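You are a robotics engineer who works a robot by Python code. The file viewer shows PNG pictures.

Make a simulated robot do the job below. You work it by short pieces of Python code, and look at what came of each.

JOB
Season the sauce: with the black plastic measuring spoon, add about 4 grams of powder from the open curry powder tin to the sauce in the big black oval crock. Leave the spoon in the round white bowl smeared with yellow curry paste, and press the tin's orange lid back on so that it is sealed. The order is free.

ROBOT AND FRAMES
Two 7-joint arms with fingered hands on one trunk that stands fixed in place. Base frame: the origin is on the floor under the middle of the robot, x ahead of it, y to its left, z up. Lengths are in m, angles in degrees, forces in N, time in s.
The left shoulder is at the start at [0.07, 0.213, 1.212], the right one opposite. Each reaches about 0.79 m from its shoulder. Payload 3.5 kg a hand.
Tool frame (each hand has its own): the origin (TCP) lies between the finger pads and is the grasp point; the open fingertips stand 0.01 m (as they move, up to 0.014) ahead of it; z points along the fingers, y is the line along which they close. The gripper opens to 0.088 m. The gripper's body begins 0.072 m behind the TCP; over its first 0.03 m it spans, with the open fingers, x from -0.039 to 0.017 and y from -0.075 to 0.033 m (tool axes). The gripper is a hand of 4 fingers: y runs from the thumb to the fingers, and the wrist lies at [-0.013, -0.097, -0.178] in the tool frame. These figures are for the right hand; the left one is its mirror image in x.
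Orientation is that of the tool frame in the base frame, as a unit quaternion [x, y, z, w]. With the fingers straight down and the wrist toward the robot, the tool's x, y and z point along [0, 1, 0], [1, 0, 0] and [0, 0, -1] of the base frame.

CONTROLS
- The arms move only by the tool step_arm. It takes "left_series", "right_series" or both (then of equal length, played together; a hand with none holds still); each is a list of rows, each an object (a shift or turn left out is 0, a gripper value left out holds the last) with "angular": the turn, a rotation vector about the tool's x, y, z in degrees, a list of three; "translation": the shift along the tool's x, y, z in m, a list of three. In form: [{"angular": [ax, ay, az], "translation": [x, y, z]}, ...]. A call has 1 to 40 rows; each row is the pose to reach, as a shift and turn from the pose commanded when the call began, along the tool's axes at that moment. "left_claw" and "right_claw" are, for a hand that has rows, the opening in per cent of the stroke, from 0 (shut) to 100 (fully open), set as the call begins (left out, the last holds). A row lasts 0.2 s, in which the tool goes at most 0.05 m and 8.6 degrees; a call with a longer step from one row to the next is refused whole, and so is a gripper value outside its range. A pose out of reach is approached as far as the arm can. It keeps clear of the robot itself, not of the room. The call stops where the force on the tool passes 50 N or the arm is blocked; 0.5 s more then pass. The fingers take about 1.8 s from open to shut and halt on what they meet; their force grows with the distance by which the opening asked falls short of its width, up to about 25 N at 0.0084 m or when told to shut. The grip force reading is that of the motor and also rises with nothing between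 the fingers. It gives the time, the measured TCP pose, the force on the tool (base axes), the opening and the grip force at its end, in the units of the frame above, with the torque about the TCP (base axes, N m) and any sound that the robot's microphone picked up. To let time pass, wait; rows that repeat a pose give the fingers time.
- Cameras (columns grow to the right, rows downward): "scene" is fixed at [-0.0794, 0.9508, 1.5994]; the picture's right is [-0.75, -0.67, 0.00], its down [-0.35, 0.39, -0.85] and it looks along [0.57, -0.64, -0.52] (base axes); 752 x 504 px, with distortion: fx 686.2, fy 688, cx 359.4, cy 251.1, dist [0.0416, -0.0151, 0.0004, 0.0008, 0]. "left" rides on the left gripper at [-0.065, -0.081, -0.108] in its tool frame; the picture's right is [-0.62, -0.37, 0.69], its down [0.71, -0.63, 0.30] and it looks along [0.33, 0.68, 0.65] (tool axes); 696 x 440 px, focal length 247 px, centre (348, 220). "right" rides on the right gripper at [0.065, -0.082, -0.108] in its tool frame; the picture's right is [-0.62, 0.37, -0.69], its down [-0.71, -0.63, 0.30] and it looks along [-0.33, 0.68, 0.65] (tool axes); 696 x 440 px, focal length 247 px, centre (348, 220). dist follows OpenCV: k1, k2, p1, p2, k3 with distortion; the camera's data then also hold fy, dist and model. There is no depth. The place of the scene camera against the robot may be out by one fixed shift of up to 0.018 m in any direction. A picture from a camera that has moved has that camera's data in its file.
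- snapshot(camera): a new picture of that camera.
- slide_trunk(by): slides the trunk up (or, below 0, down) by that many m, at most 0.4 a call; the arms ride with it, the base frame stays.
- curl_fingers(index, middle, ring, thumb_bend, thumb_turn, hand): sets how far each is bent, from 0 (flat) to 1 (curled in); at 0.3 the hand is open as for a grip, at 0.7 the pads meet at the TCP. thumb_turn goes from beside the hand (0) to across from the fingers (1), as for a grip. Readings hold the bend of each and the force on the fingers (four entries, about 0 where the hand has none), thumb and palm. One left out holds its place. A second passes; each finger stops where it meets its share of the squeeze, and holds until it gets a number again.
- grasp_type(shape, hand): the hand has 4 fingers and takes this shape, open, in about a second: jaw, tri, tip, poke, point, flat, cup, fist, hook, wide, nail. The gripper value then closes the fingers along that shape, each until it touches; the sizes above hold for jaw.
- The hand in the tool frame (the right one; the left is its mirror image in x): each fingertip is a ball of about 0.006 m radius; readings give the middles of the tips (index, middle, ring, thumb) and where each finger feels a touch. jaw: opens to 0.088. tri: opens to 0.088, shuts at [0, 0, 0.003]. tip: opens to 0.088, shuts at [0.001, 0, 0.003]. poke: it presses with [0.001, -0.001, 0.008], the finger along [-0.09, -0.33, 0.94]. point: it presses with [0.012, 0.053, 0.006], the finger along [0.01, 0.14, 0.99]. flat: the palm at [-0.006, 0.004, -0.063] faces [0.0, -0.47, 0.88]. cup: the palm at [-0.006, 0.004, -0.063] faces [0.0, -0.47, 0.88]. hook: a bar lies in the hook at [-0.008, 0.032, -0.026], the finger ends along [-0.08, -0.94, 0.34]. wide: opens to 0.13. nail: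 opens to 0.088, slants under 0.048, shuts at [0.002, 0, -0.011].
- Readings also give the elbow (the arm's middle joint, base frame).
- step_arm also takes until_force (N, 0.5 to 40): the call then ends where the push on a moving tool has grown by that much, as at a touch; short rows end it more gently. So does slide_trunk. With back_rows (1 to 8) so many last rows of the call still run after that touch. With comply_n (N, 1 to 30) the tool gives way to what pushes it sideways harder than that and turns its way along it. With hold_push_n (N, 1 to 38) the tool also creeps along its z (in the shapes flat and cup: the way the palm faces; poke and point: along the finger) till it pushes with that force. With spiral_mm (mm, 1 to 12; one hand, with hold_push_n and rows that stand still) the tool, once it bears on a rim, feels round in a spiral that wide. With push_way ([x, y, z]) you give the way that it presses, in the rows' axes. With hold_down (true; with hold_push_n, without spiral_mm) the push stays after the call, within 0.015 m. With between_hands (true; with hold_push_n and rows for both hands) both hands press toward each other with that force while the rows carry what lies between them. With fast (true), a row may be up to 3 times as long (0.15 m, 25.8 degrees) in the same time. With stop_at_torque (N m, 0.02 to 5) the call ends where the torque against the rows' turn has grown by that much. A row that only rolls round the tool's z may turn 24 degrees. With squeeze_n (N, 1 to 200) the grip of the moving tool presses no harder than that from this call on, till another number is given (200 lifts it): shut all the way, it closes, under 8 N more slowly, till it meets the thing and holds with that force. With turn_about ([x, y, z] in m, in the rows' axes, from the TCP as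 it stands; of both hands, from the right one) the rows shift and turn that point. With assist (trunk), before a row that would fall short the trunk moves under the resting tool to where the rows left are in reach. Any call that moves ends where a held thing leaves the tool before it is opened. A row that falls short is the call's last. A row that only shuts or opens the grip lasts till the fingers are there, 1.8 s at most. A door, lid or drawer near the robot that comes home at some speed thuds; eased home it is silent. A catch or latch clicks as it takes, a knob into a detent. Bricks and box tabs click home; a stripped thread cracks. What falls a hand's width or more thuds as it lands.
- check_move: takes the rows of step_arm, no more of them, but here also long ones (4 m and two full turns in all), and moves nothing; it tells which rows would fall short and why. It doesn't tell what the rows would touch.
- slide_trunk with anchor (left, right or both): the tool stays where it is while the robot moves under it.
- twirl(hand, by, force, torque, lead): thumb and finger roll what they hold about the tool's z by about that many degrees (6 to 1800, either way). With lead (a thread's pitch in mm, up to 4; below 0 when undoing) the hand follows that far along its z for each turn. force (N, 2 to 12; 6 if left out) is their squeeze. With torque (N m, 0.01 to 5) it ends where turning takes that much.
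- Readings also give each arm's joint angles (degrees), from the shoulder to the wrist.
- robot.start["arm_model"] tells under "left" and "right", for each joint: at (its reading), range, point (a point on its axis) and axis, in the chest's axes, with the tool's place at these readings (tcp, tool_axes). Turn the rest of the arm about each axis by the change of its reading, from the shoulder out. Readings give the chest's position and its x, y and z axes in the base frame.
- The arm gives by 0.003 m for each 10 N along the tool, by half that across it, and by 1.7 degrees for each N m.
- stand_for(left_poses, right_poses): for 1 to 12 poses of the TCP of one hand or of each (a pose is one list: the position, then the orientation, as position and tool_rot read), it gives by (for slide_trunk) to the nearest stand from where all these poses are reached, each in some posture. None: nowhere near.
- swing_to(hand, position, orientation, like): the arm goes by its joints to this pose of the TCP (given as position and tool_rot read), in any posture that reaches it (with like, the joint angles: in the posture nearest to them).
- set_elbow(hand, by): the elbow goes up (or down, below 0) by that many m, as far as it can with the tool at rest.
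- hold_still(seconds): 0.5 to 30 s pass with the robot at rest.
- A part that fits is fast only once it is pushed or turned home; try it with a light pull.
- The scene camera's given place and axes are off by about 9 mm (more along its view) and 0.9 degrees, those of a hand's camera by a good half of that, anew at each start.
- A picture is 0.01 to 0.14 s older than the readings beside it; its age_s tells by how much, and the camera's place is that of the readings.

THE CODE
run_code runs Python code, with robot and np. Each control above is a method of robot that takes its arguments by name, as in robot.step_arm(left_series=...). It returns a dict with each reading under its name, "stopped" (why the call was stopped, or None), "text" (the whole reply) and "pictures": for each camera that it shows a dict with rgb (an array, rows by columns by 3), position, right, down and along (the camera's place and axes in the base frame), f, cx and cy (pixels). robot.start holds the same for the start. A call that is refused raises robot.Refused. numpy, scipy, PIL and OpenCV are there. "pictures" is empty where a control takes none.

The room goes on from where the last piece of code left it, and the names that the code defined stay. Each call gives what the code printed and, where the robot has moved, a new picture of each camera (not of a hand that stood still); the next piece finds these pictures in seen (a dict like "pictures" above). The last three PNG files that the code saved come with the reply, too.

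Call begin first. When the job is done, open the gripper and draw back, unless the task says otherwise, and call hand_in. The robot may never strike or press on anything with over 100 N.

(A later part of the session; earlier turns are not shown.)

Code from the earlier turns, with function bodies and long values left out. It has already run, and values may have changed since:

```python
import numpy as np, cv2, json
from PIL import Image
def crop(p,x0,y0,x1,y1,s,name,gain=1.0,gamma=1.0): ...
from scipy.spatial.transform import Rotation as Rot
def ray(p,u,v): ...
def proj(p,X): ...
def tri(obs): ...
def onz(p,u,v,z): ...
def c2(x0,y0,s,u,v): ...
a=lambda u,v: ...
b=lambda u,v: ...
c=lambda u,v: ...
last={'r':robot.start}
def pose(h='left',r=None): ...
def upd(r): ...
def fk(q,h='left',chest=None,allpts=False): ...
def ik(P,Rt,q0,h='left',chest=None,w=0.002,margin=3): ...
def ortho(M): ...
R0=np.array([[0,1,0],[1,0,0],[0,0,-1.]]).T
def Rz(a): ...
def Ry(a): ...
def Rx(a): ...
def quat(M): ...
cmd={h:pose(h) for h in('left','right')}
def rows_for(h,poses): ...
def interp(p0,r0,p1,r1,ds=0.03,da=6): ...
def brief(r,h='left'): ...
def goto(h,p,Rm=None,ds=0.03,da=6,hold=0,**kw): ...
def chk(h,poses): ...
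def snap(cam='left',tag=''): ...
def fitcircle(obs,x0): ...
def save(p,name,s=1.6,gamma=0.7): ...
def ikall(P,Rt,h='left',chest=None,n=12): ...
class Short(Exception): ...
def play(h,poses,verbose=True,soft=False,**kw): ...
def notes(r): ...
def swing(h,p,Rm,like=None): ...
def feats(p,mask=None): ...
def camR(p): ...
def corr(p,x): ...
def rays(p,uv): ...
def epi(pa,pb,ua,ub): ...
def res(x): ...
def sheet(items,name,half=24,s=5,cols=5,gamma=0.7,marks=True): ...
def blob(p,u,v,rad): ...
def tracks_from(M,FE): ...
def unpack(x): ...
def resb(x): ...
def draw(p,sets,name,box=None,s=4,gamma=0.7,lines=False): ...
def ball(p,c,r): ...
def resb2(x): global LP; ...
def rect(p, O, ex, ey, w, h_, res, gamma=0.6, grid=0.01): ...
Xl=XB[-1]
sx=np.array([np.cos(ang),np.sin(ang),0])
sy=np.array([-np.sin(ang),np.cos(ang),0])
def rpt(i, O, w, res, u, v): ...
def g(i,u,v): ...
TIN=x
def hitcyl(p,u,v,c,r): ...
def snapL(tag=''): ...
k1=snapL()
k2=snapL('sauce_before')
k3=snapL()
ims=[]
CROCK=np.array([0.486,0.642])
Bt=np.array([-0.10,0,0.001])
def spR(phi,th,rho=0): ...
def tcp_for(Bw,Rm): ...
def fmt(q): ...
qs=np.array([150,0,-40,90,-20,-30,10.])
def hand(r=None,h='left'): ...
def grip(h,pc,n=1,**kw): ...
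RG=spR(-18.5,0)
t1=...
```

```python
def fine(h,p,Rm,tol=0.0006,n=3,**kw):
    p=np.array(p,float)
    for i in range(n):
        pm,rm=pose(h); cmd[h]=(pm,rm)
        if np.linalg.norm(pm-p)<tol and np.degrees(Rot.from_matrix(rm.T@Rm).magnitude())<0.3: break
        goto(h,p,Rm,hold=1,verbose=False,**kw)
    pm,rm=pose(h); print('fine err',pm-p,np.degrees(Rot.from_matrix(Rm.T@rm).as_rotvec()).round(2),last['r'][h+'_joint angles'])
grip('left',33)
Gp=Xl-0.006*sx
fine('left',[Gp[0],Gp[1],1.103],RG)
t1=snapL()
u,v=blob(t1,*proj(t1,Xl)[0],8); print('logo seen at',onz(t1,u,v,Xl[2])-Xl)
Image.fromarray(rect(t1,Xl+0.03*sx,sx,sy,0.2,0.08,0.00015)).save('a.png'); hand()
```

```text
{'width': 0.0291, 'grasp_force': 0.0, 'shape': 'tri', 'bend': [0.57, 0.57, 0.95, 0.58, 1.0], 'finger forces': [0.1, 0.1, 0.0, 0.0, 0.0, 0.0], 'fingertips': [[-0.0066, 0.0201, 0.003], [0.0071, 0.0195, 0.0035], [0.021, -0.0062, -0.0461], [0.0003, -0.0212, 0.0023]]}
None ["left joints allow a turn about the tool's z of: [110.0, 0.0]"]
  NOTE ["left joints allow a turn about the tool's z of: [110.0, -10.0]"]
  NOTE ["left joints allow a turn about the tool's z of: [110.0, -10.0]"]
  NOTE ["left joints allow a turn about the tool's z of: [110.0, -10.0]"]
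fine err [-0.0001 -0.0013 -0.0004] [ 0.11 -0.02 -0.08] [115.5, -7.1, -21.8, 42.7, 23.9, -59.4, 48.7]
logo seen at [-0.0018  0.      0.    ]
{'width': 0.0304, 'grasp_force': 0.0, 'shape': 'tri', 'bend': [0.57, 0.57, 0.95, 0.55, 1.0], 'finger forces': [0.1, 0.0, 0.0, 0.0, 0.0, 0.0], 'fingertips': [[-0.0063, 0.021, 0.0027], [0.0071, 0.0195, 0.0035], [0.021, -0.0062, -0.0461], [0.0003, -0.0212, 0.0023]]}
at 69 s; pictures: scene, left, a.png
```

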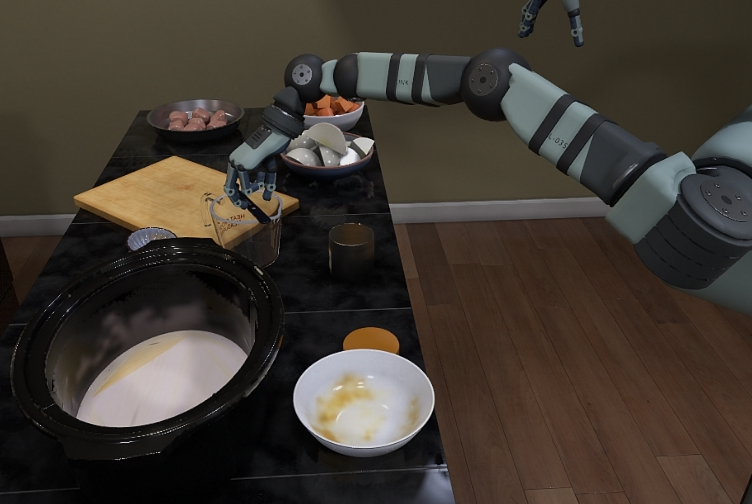

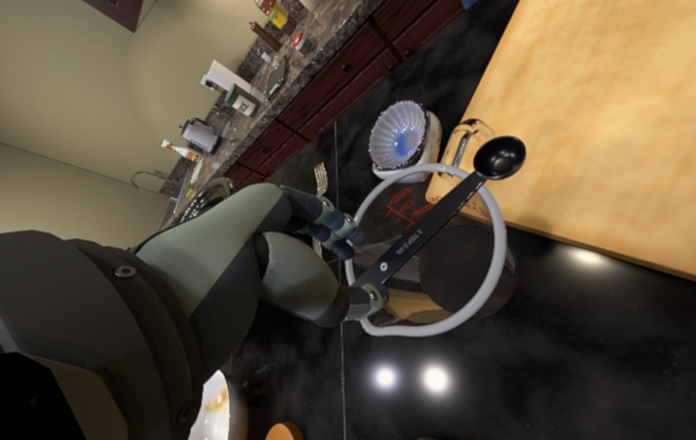

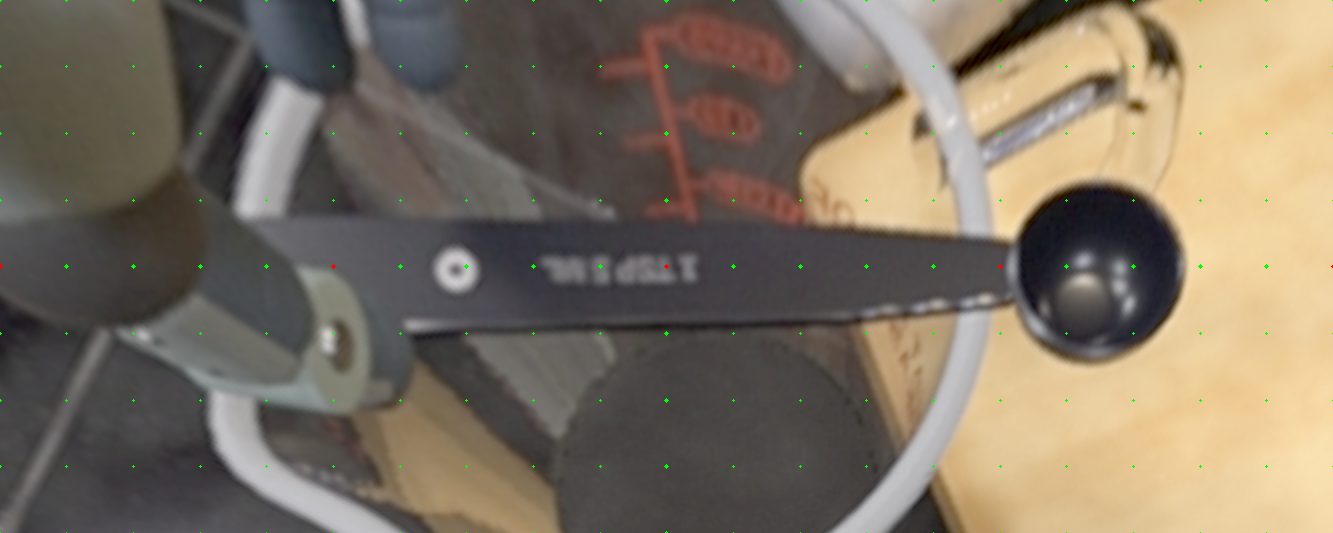

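```python
def notes(r): return [l for l in r['text'].split('\n') if not l.startswith(('time','left_','right_','trunk','chest')) and 'joints allow' not in l]
def play(h,poses,verbose=True,soft=False,**kw):
    r=None
    for i in range(0,len(poses),40):
        ch=poses[i:i+40]
        r=upd(robot.step_arm(**{h+'_series':rows_for(h,ch)},**kw))
        pm,rm=pose(h)
        ep=np.linalg.norm(pm-ch[-1][0]); ea=np.degrees(Rot.from_matrix(rm.T@ch[-1][1]).magnitude())
        extra=notes(r)
        if extra: print('  NOTE',extra)
        if r['stopped'] or ep>0.006 or ea>2 or 'hold_push_n' in kw or 'comply_n' in kw or any('out of reach' in l for l in extra):
            cmd[h]=(pm,rm)
            print('  !! off',round(ep,4),round(ea,2),r['stopped']); brief(r,h)
            if not soft: raise Short()
            return r
        cmd[h]=ch[-1]
    if verbose: brief(r,h); print('   err',pm-poses[-1][0],round(ea,2))
    return r
cmd['left']=pose()
goto('left',[Gp[0]-0.001,Gp[1],1.0817],RG,ds=0.004,hold=2,until_force=3)
t1=snapL()
u,v=blob(t1,*proj(t1,Xl)[0],9); P_,R_=pose(); print('logo seen at',onz(t1,u,v,Xl[2])-Xl,'tool',R_.T@(onz(t1,u,v,Xl[2])-P_))
crop(t1,290,110,560,350,4,'a.png',gamma=0.6); hand()
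```

```text
t=71.2 stop=None p=[0.6768, 0.3375, 1.0801] F=[0.4, 0.5, 0.1] w=0.0304 g=0.0 q=[113.7, -6.9, -20.9, 43.1, 24.2, -57.2, 49.6] chestz=1.2126 {}
   err [ 0.0029  0.0001 -0.0016] 0.24
logo seen at [ 0.0001 -0.0007  0.    ] tool [-0.0045 -0.0014 -0.0008]
{'width': 0.0304, 'grasp_force': 0.0, 'shape': 'tri', 'bend': [0.57, 0.57, 0.95, 0.55, 1.0], 'finger forces': [0.0, 0.1, 0.0, 0.1, 0.0, 0.0], 'fingertips': [[-0.0063, 0.021, 0.0027], [0.0071, 0.0195, 0.0035], [0.021, -0.0062, -0.0461], [0.0003, -0.0212, 0.0023]]}
at 71 s; pictures: scene, left, a.png
```

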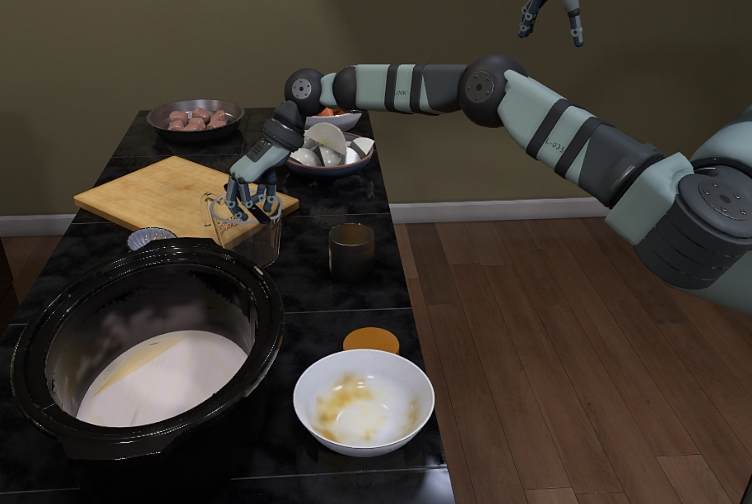

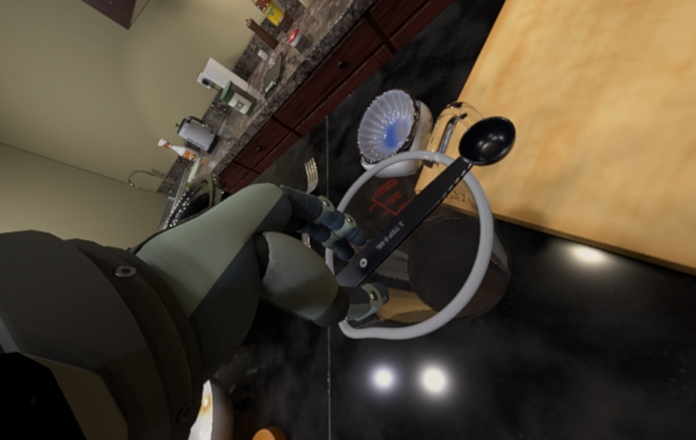

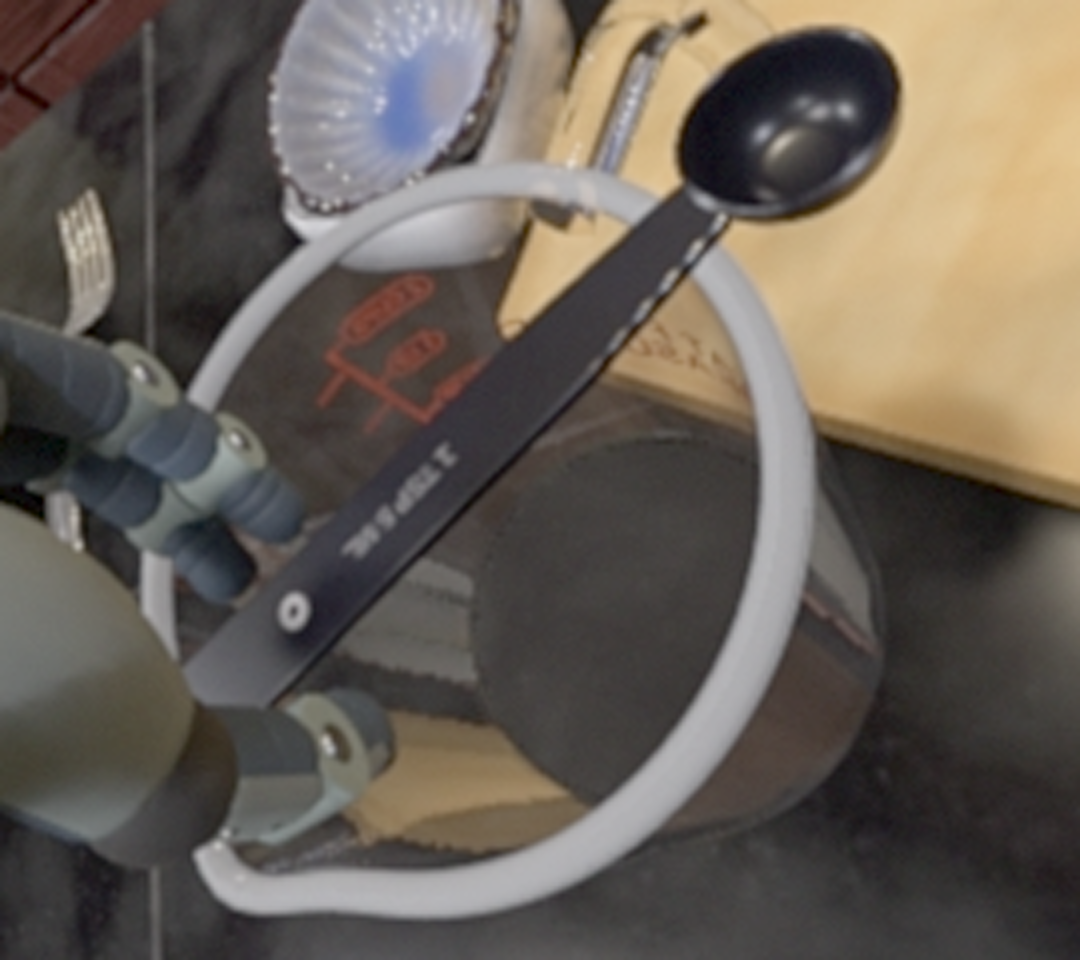

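```python
def rel(h,t=(0,0,0),a=(0,0,0),hold=1,**kw):
    p0,r0=cmd[h]; return goto(h,p0+r0@np.array(t),r0@Rot.from_rotvec(np.radians(a)).as_matrix(),hold=hold,**kw)
rel('left',[0.0015,-0.0012,-0.0018],hold=2)
t1=snapL()
u,v=blob(t1,*proj(t1,Xl)[0],9); P_,R_=pose(); print('logo seen at',onz(t1,u,v,Xl[2])-Xl,'tool',R_.T@(onz(t1,u,v,Xl[2])-P_),u,v)
```

```text
t=72.1 stop=None p=[0.6743, 0.3362, 1.0822] F=[-0.8, -0.1, 0.0] w=0.0304 g=0.1 q=[114.7, -7.1, -20.5, 44.7, 24.4, -56.5, 49.5] chestz=1.2126 {}
   err [ 0.0022 -0.0005 -0.0013] 0.24
logo seen at [ 0.0001 -0.0007  0.    ] tool [-0.0065  0.0006  0.0013] 366.3652317128579 259.06718537028627
at 72 s; pictures: scene
```

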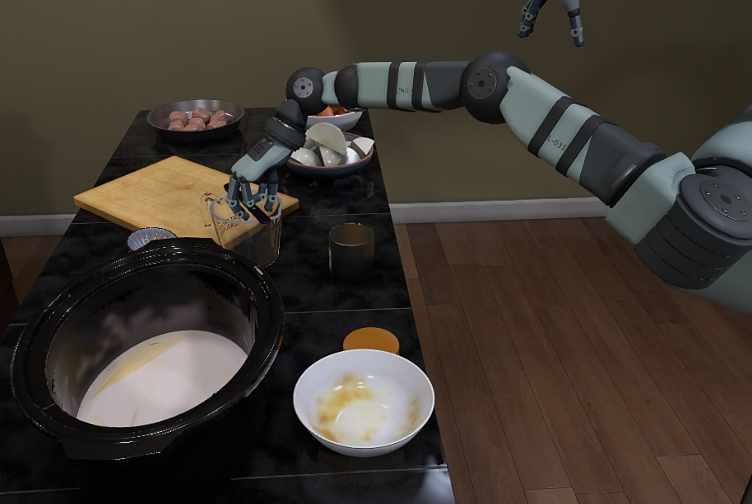

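```python
grip('left',0,n=1,squeeze_n=6)
r=upd(robot.hold_still(seconds=1.0));hand();print(r['text'])
t1=snapL();crop(t1,290,110,560,350,4,'a.png',gamma=0.6)
```

```text
{'width': 0.0143, 'grasp_force': 6.6, 'shape': 'tri', 'bend': [0.66, 0.66, 0.96, 0.61, 1.0], 'finger forces': [1.5, 2.3, 0.0, 0.1, 3.9, 0.0], 'fingertips': [[-0.0063, 0.0108, 0.003], [0.0069, 0.01, 0.0034], [0.0207, -0.0063, -0.0478], [-0.0001, -0.0159, 0.0018]], 'touch': [[-0.0075, 0.0062, 0.0028], [0.0078, 0.005, 0.0031], None, [0.0002, -0.0102, 0.0026]]}
None []
{'width': 0.0128, 'grasp_force': 5.2, 'shape': 'tri', 'bend': [0.65, 0.66, 1.0, 0.61, 1.0], 'finger forces': [2.8, 3.5, 0.0, 0.0, 6.1, 0.1], 'fingertips': [[-0.0077, 0.0102, 0.0039], [0.008, 0.0104, 0.0038], [0.0201, -0.0048, -0.0536], [-0.0001, -0.0159, 0.0018]], 'touch': [[-0.0076, 0.0063, 0.0029], [0.008, 0.006, 0.0031], None, [-0.0007, -0.0112, 0.002]]}
time: 74.4
left_position: [0.6742, 0.3363, 1.0825]
left_tool_rot: [0.16, 0.987, -0.002, 0.0]
left_force: [0.6, -0.1, 1.7]
left_mean force: [0.12, 0.24, 0.18]
left_moment: [-0.02, -0.01, -0.04]
left_width: 0.0128
left_grasp_force: 5.2
left_shape: tri
left_bend: [0.65, 0.66, 1.0, 0.61, 1.0]
left_finger forces: [2.8, 3.5, 0.0, 0.0, 6.1, 0.1]
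left_fingertips: [[-0.0077, 0.0102, 0.0039], [0.008, 0.0104, 0.0038], [0.0201, -0.0048, -0.0536], [-0.0001, -0.0159, 0.0018]]
left_touch: [[-0.0076, 0.0063, 0.0029], [0.008, 0.006, 0.0031], -, [-0.0007, -0.0112, 0.002]]
left_joint angles: [114.7, -7.1, -20.5, 44.6, 24.4, -56.6, 49.5]
left_elbow: [0.3486, 0.1871, 1.3084]
right_position: [0.4379, -0.1232, 1.3012]
right_tool_rot: [0.706, 0.708, 0.0, 0.001]
right_force: [0.6, -0.1, 0.8]
right_mean force: [0.06, -0.17, -0.3]
right_moment: [-0.02, 0.03, 0.0]
right_width: 0.0873
right_grasp_force: 0.0
right_shape: jaw
right_bend: [0.3, 0.3, 0.3, 0.3, 0.97]
right_finger forces: [0.0, 0.0, 0.0, 0.0, 0.1, 0.1]
right_fingertips: [[0.0054, 0.0499, 0.0023], [-0.0087, 0.0495, 0.0029], [-0.0229, 0.0495, 0.0003], [-0.0004, -0.0504, 0.0003]]
right_joint angles: [166.3, 24.2, 60.0, 104.1, 69.6, -31.4, -14.0]
right_elbow: [0.1493, -0.31, 1.4796]
trunk travel left (down, up): [-0.775, 0.065]
chest position: [0.0035, 0.0006, 1.2126]
chest axes: [[1.0, 0.0, -0.0033], [0.0, 1.0, 0.0], [0.0033, 0.0, 1.0]]
at 74 s; pictures: scene, left, a.png
```

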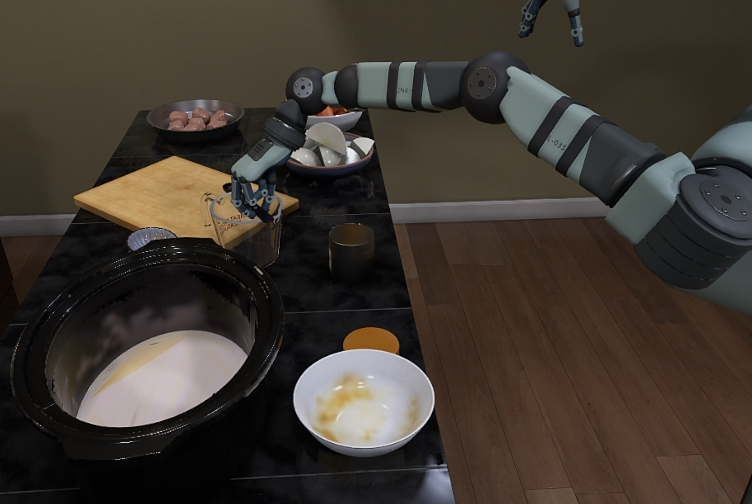

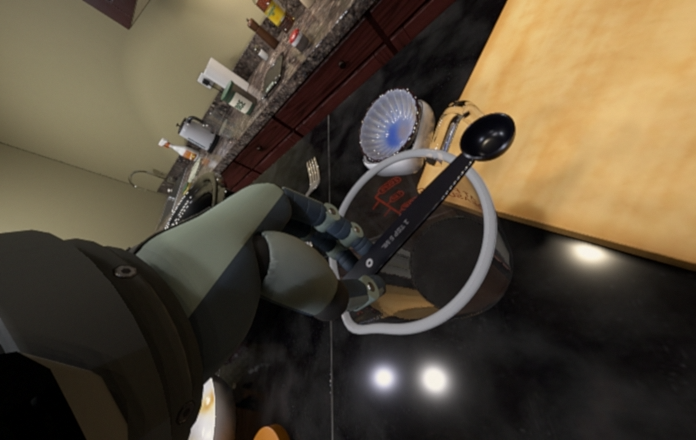

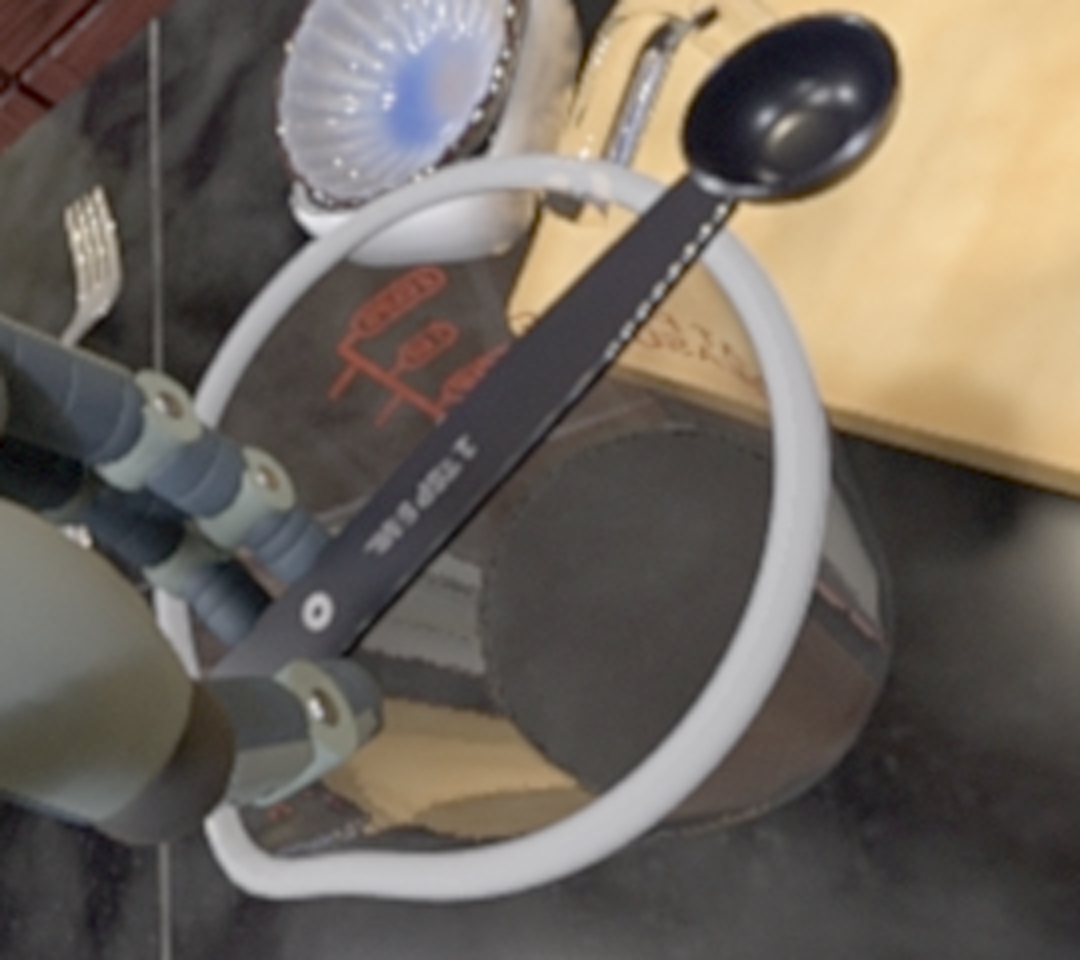

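```python
grip('left',0,n=3,squeeze_n=11)
r=upd(robot.hold_still(seconds=0.6));hand()
rel('left',[0,0,-0.02],ds=0.005,hold=2);hand()
t2=snapL();crop(t2,290,110,560,350,4,'a.png',gamma=0.6)
```

```text
{'width': 0.0134, 'grasp_force': 10.8, 'shape': 'tri', 'bend': [0.67, 0.67, 1.0, 0.61, 1.0], 'finger forces': [4.6, 5.6, 0.0, 0.1, 10.2, 0.1], 'fingertips': [[-0.0066, 0.0105, 0.0029], [0.0076, 0.0087, 0.0028], [0.0203, -0.004, -0.0546], [0.0008, -0.0145, 0.0017]], 'touch': [[-0.0069, 0.0058, 0.0028], [0.0073, 0.0065, 0.0027], None, [-0.0003, -0.011, 0.0019]]}
None []
{'width': 0.0134, 'grasp_force': 10.9, 'shape': 'tri', 'bend': [0.67, 0.67, 1.0, 0.61, 1.0], 'finger forces': [4.6, 5.6, 0.1, 0.0, 10.3, 0.0], 'fingertips': [[-0.0066, 0.0105, 0.0029], [0.0076, 0.0087, 0.0028], [0.0203, -0.004, -0.0546], [0.0008, -0.0145, 0.0017]], 'touch': [[-0.0069, 0.0062, 0.0023], [0.0073, 0.0063, 0.003], None, [-0.0006, -0.0111, 0.0013]]}
t=76.9 stop=None p=[0.6746, 0.3357, 1.103] F=[0.6, -0.4, 0.1] w=0.0134 g=10.7 q=[116.0, -7.3, -21.5, 43.4, 24.1, -59.0, 48.5] chestz=1.2126 {}
   err [ 0.0025 -0.001  -0.0005] 0.24
{'width': 0.0134, 'grasp_force': 10.7, 'shape': 'tri', 'bend': [0.67, 0.67, 1.0, 0.61, 1.0], 'finger forces': [4.7, 6.1, 0.0, 0.0, 10.7, 0.1], 'fingertips': [[-0.0066, 0.0105, 0.0029], [0.0081, 0.009, 0.0027], [0.0203, -0.004, -0.0546], [0.0008, -0.0145, 0.0017]], 'touch': [[-0.0071, 0.0061, 0.0033], [0.0079, 0.006, 0.002], None, [0.0009, -0.0118, 0.0023]]}
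at 77 s; pictures: scene, left, a.png
```

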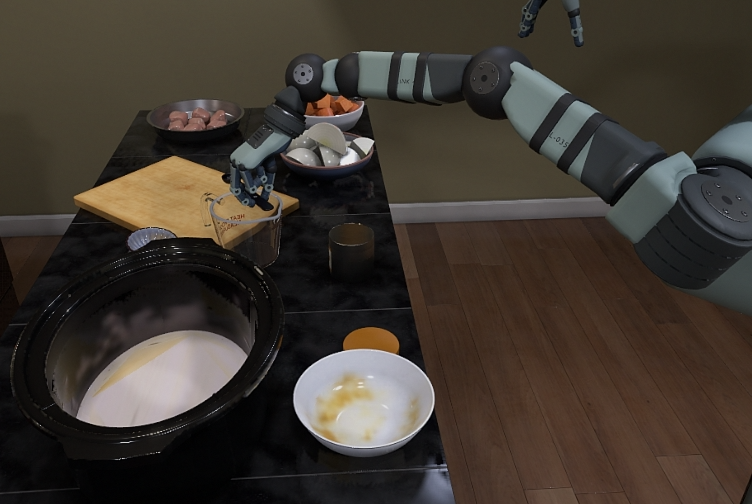

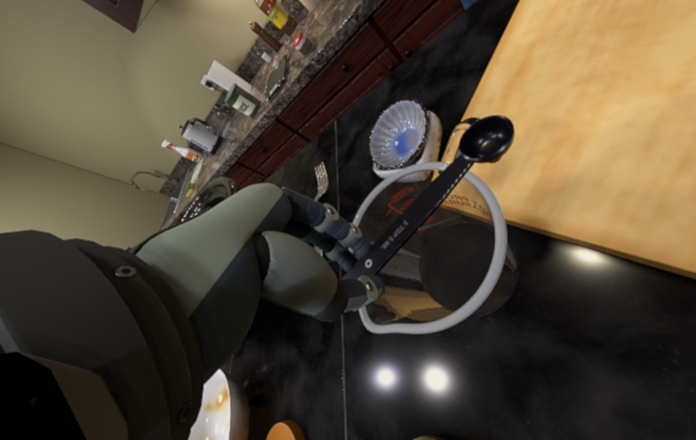

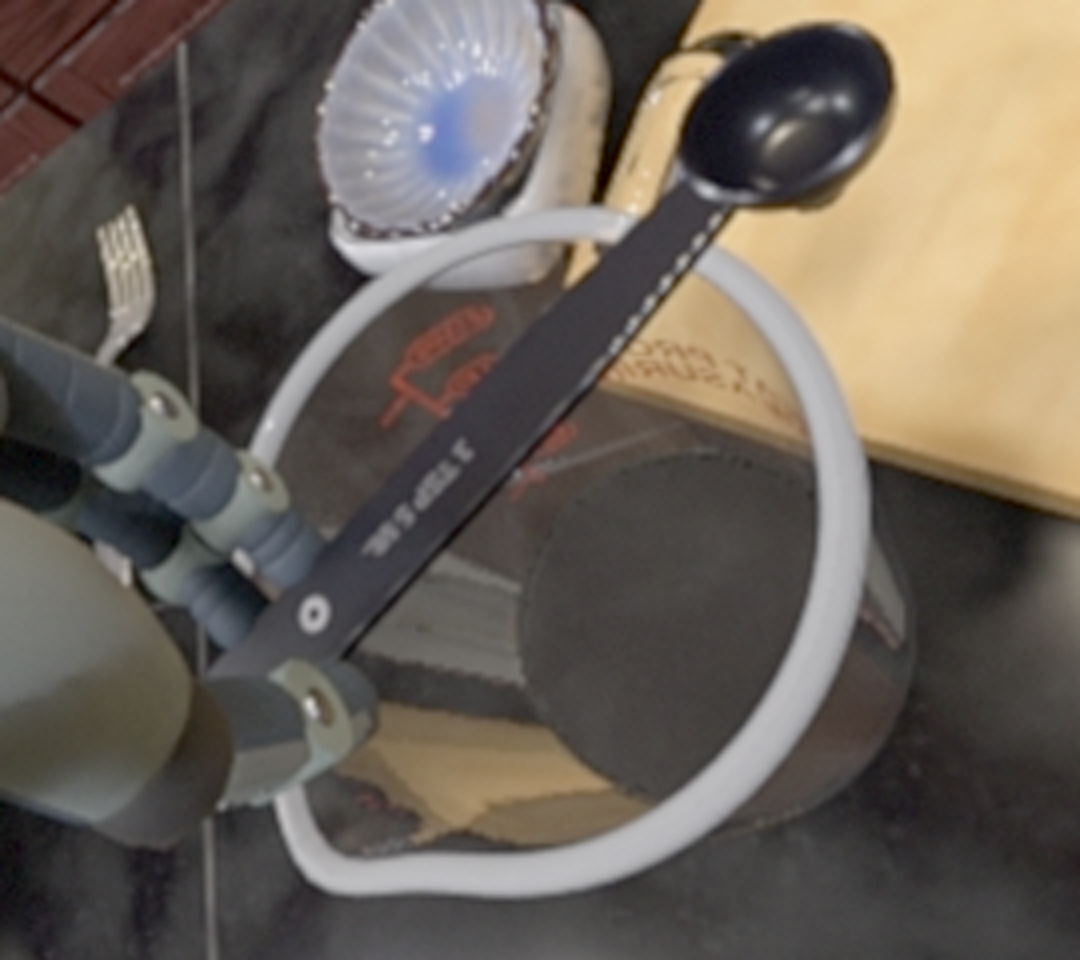

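```python
Bt=np.array([-0.103,-0.001,0.001])
rel('left',[0,0,-0.06],ds=0.02,hold=0)
Rm=spR(-100,0)
goto('left',tcp_for([TIN[0],TIN[1],1.17],Rm),Rm,ds=0.02,da=5,hold=2);hand()
t3=snapL();crop(t3,290,110,560,350,4,'a.png',gamma=0.6)
def Rhand(yaw,pitch,roll):  # right-hand 'handshake': z forward, x up
    H=np.array([[0,0,1],[0,-1,0],[1,0,0.]]).T
    return Rz(yaw)@Ry(pitch)@Rx(roll)@H
CR=np.array([0.065,-0.082,-0.108])
for yaw,P in ((60,[0.50,0.10,1.13]),(45,[0.48,0.13,1.13])):
    Rm=Rhand(yaw,10,0); P=np.array(P)
    print(Rm.T@(np.array([TIN[0],TIN[1],1.17])-P-Rm@CR),P+Rm@CR,[fmt(q) for q in ikall(P,Rm,'right',n=5)])
    chk('right',[(P,Rm)])
```

```text
t=77.9 stop=None p=[0.6722, 0.335, 1.1631] F=[-0.6, -0.3, 0.1] w=0.0134 g=11.3 q=[118.5, -7.0, -25.6, 37.0, 22.3, -68.0, 46.2] chestz=1.2126 {}
   err [ 0.0001 -0.0017 -0.0004] 0.24
t=82.6 stop=None p=[0.5675, 0.3534, 1.1706] F=[-0.5, -0.4, 0.4] w=0.0115 g=11.1 q=[154.3, 13.0, -23.1, 89.0, -23.2, -29.3, -19.0] chestz=1.2123 {}
   err [ 0.0023 -0.0011 -0.0004] 0.29
{'width': 0.0115, 'grasp_force': 11.1, 'shape': 'tri', 'bend': [0.67, 0.67, 1.0, 0.62, 1.0], 'finger forces': [4.4, 6.7, 0.0, 0.0, 10.9, 0.0], 'fingertips': [[-0.0084, 0.0098, 0.0033], [0.0063, 0.0095, 0.0033], [0.0203, -0.004, -0.0546], [0.0007, -0.015, 0.003]], 'touch': [[-0.0074, 0.0064, 0.0026], [0.0073, 0.0059, 0.0029], None, [-0.0001, -0.0114, 0.0029]]}
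[0.0015 0.0455 0.2545] [0.3814 0.0587 1.2128] [[97, 17, 79, 121, 33, 77, 37], [119, -2, 63, 119, 67, 69, 98], [131, -13, 51, 119, 62, 63, 114]]
every row is in reach
right fingertips at the last pose, as now bent (base frame): [[0.543, 0.077, 1.135], [0.543, 0.075, 1.121], [0.54, 0.07, 1.108], [0.456, 0.125, 1.13]]
[-0.0023  0.0418  0.233 ] [0.3548 0.1208 1.2128] [[104, -8, 53, 111, -66, 109, -30], [103, -7, 53, 111, -65, 108, -29]]
right hand would fall short: row 1 (row 1: the arm would meet the robot's body; short by 0.054 m and 16.0 degrees; another posture of the arm reaches the last pose; with assist the robot looks for a place from which the rows are in reach)
right fingertips at the last pose, as now bent (base frame): [[0.515, 0.096, 1.135], [0.515, 0.094, 1.121], [0.511, 0.091, 1.108], [0.444, 0.165, 1.13]]
at 83 s; pictures: scene, left, a.png
```

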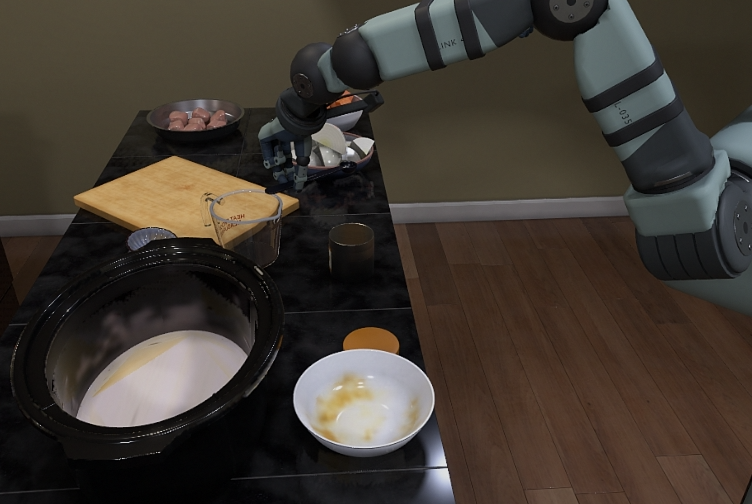

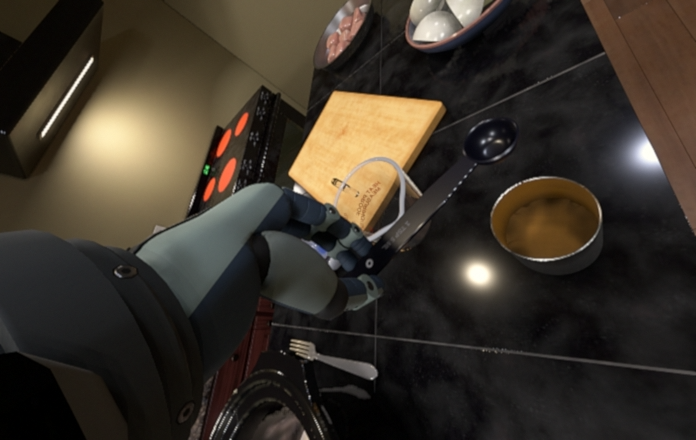

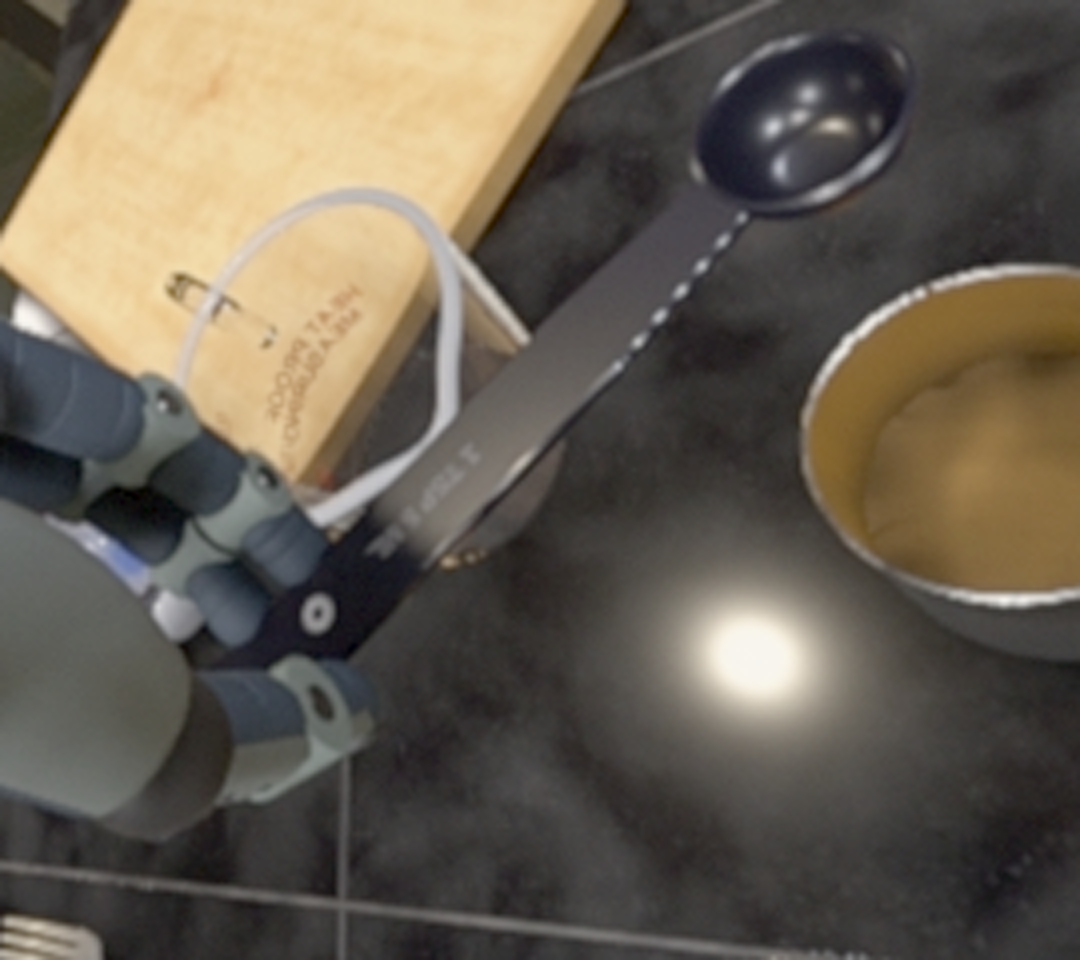

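```python
RO=Rhand(60,10,0)
goto('right',[0.47,0.0,1.20],Rz(40)@R0,ds=0.04,da=8)
goto('right',[0.50,0.08,1.15],RO,ds=0.04,da=8,hold=2); r1=snap('right')
goto('right',[0.53,0.14,1.11],RO,hold=3); r2=snap('right')
t4=snapL();crop(t4,290,110,560,350,4,'a.png',gamma=0.6)
save(r2,'b.png',s=2)
```

```text
t=84.2 stop=None p=[0.4683, 0.0007, 1.2004] F=[-0.4, -0.3, -0.6] w=0.0873 g=0.1 q=[144.4, 22.0, 66.0, 105.5, 46.0, -19.3, -33.9] chestz=1.2123 {}
   err [-0.0017  0.0007  0.0004] 0.28
t=88.4 stop=None p=[0.4981, 0.0787, 1.1493] F=[-0.2, 0.6, 0.3] w=0.0879 g=0.1 q=[98.6, 18.1, 86.8, 124.6, 62.3, 74.3, 61.3] chestz=1.2118 {}
   err [-0.0019 -0.0013 -0.0007] 0.36
t=90.6 stop=None p=[0.5297, 0.1382, 1.1112] F=[0.1, 0.2, 0.7] w=0.0879 g=0.1 q=[107.5, 3.3, 66.0, 109.2, 36.8, 71.3, 58.2] chestz=1.2118 {}
   err [-0.0003 -0.0018  0.0012] 0.31
at 91 s; pictures: scene, right, a.png, b.png
```

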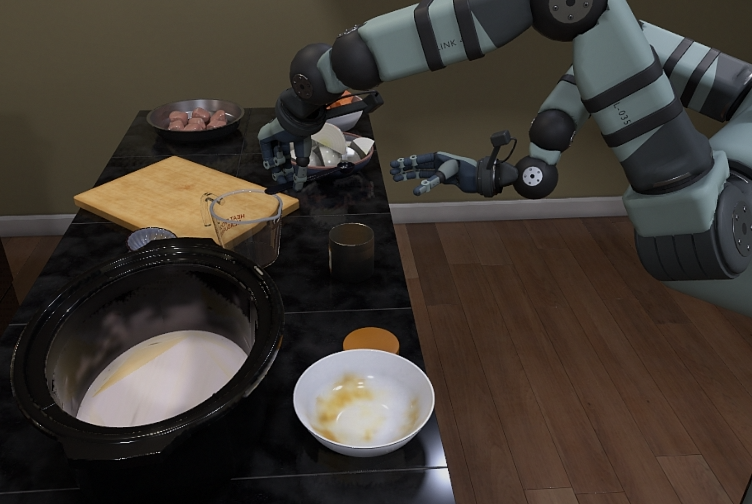

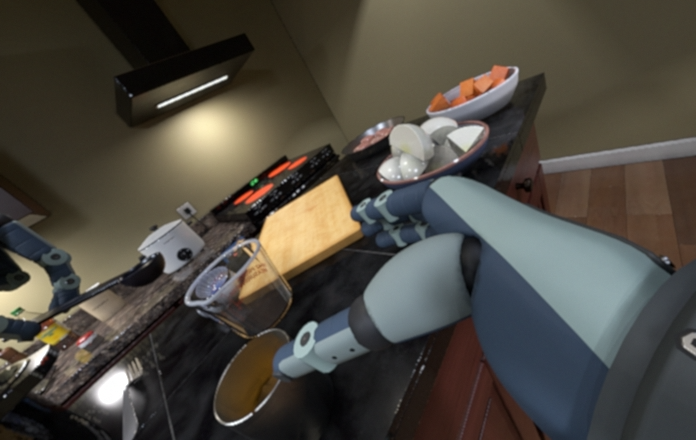

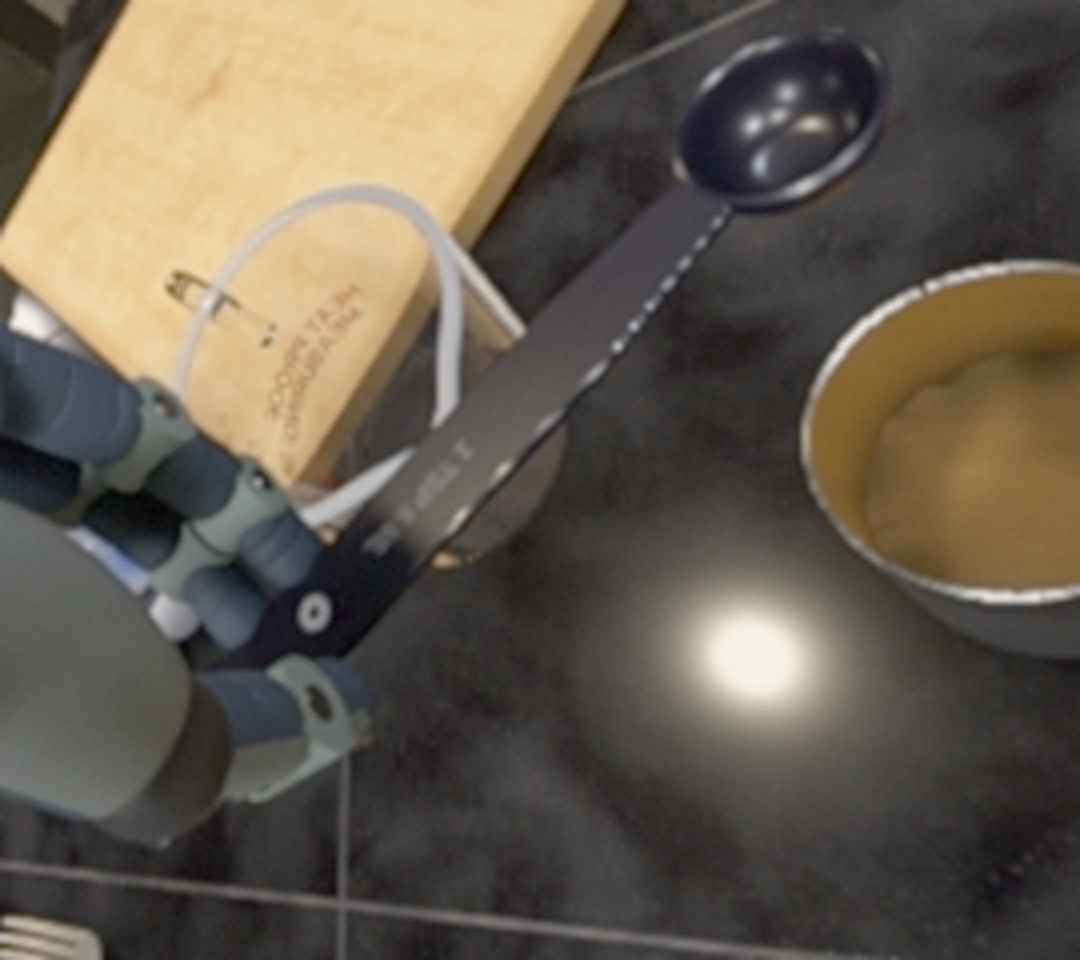

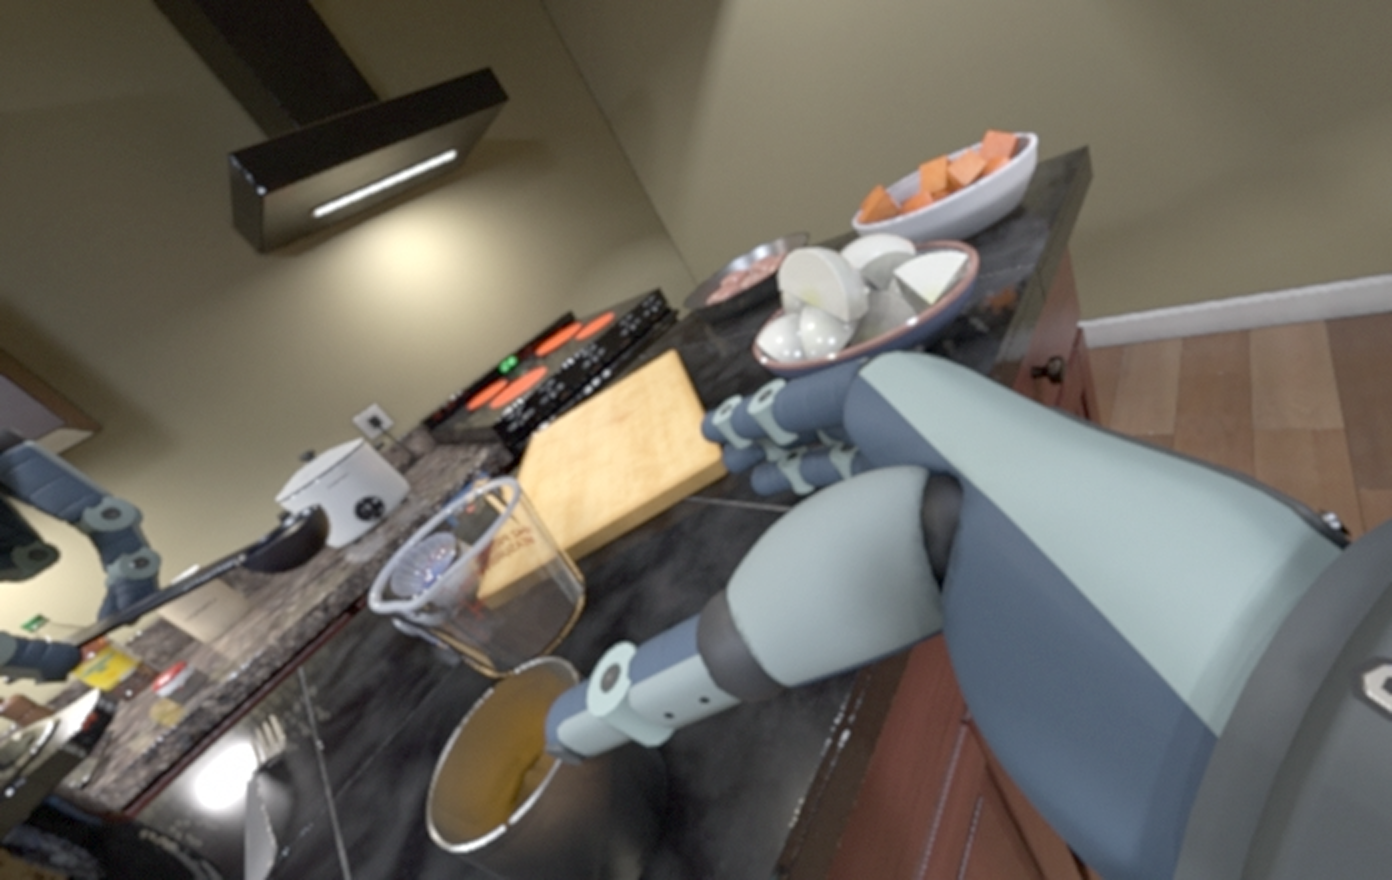

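```python
Rm=spR(-100,0)
goto('left',tcp_for([TIN[0],TIN[1],1.21],Rm),Rm,ds=0.02,da=5,hold=1)
RO=Rhand(55,0,0)
P=np.array([TIN[0],TIN[1],1.21])-RO@np.array([0.068,-0.005,0.0]);print(P)
P[2]=1.14
chk('right',[(P,RO)])
```

```text
t=91.8 stop=None p=[0.5677, 0.3548, 1.2092] F=[-0.7, -0.2, 0.0] w=0.0122 g=10.8 q=[157.2, 12.9, -22.7, 84.9, -23.3, -35.8, -16.9] chestz=1.2118 {}
   err [ 0.0025  0.0003 -0.0018] 0.29
[0.5504 0.2503 1.142 ]
every row is in reach
right fingertips at the last pose, as now bent (base frame): [[0.591, 0.222, 1.146], [0.592, 0.223, 1.132], [0.59, 0.22, 1.118], [0.509, 0.279, 1.141]]
at 92 s; pictures: scene, left
```

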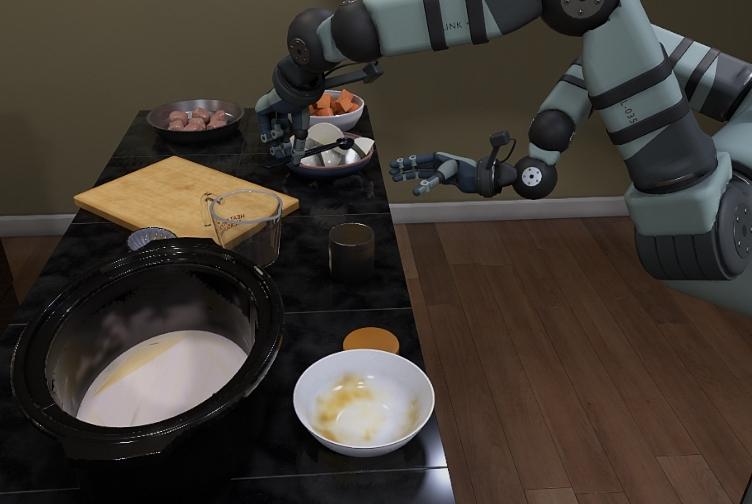

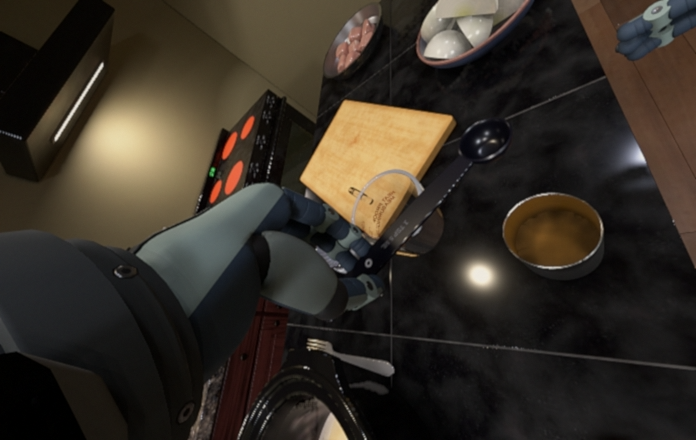

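```python
goto('right',[0.545,0.19,1.135],RO,ds=0.02,hold=3); r3=snap('right')
goto('right',P,RO,ds=0.02,hold=3); r4=snap('right'); t4=snapL()
save(r4,'b.png',s=2)
def lookat(p,X,w=0.06,h_=0.04,res=0.00007,grid=0.005,gamma=0.6):
    d=np.array(X)-p['position'];d/=np.linalg.norm(d);ex=np.cross(d,[0,0,1.]);ex/=np.linalg.norm(ex);ey=np.cross(ex,d)
    return rect(p,X,ex,ey,w,h_,res,gamma=gamma,grid=grid)
P_,R_=pose();Image.fromarray(lookat(r4,P_+R_@Bt)).save('a.png')
```

```text
t=93.1 stop=None p=[0.5414, 0.1898, 1.1362] F=[-1.0, -0.3, -0.1] w=0.0879 g=0.1 q=[101.8, -6.6, 70.3, 95.3, 35.3, 78.8, 58.0] chestz=1.2118 {}
   err [-0.0036 -0.0002  0.0012] 0.38
t=94.8 stop=None p=[0.5487, 0.2508, 1.139] F=[0.5, 0.2, -0.4] w=0.0879 g=0.1 q=[100.7, -17.8, 70.5, 79.7, 34.2, 73.4, 56.3] chestz=1.2144 {}
   err [-0.0017  0.0005 -0.001 ] 0.31
at 95 s; pictures: scene, right, b.png, a.png
```

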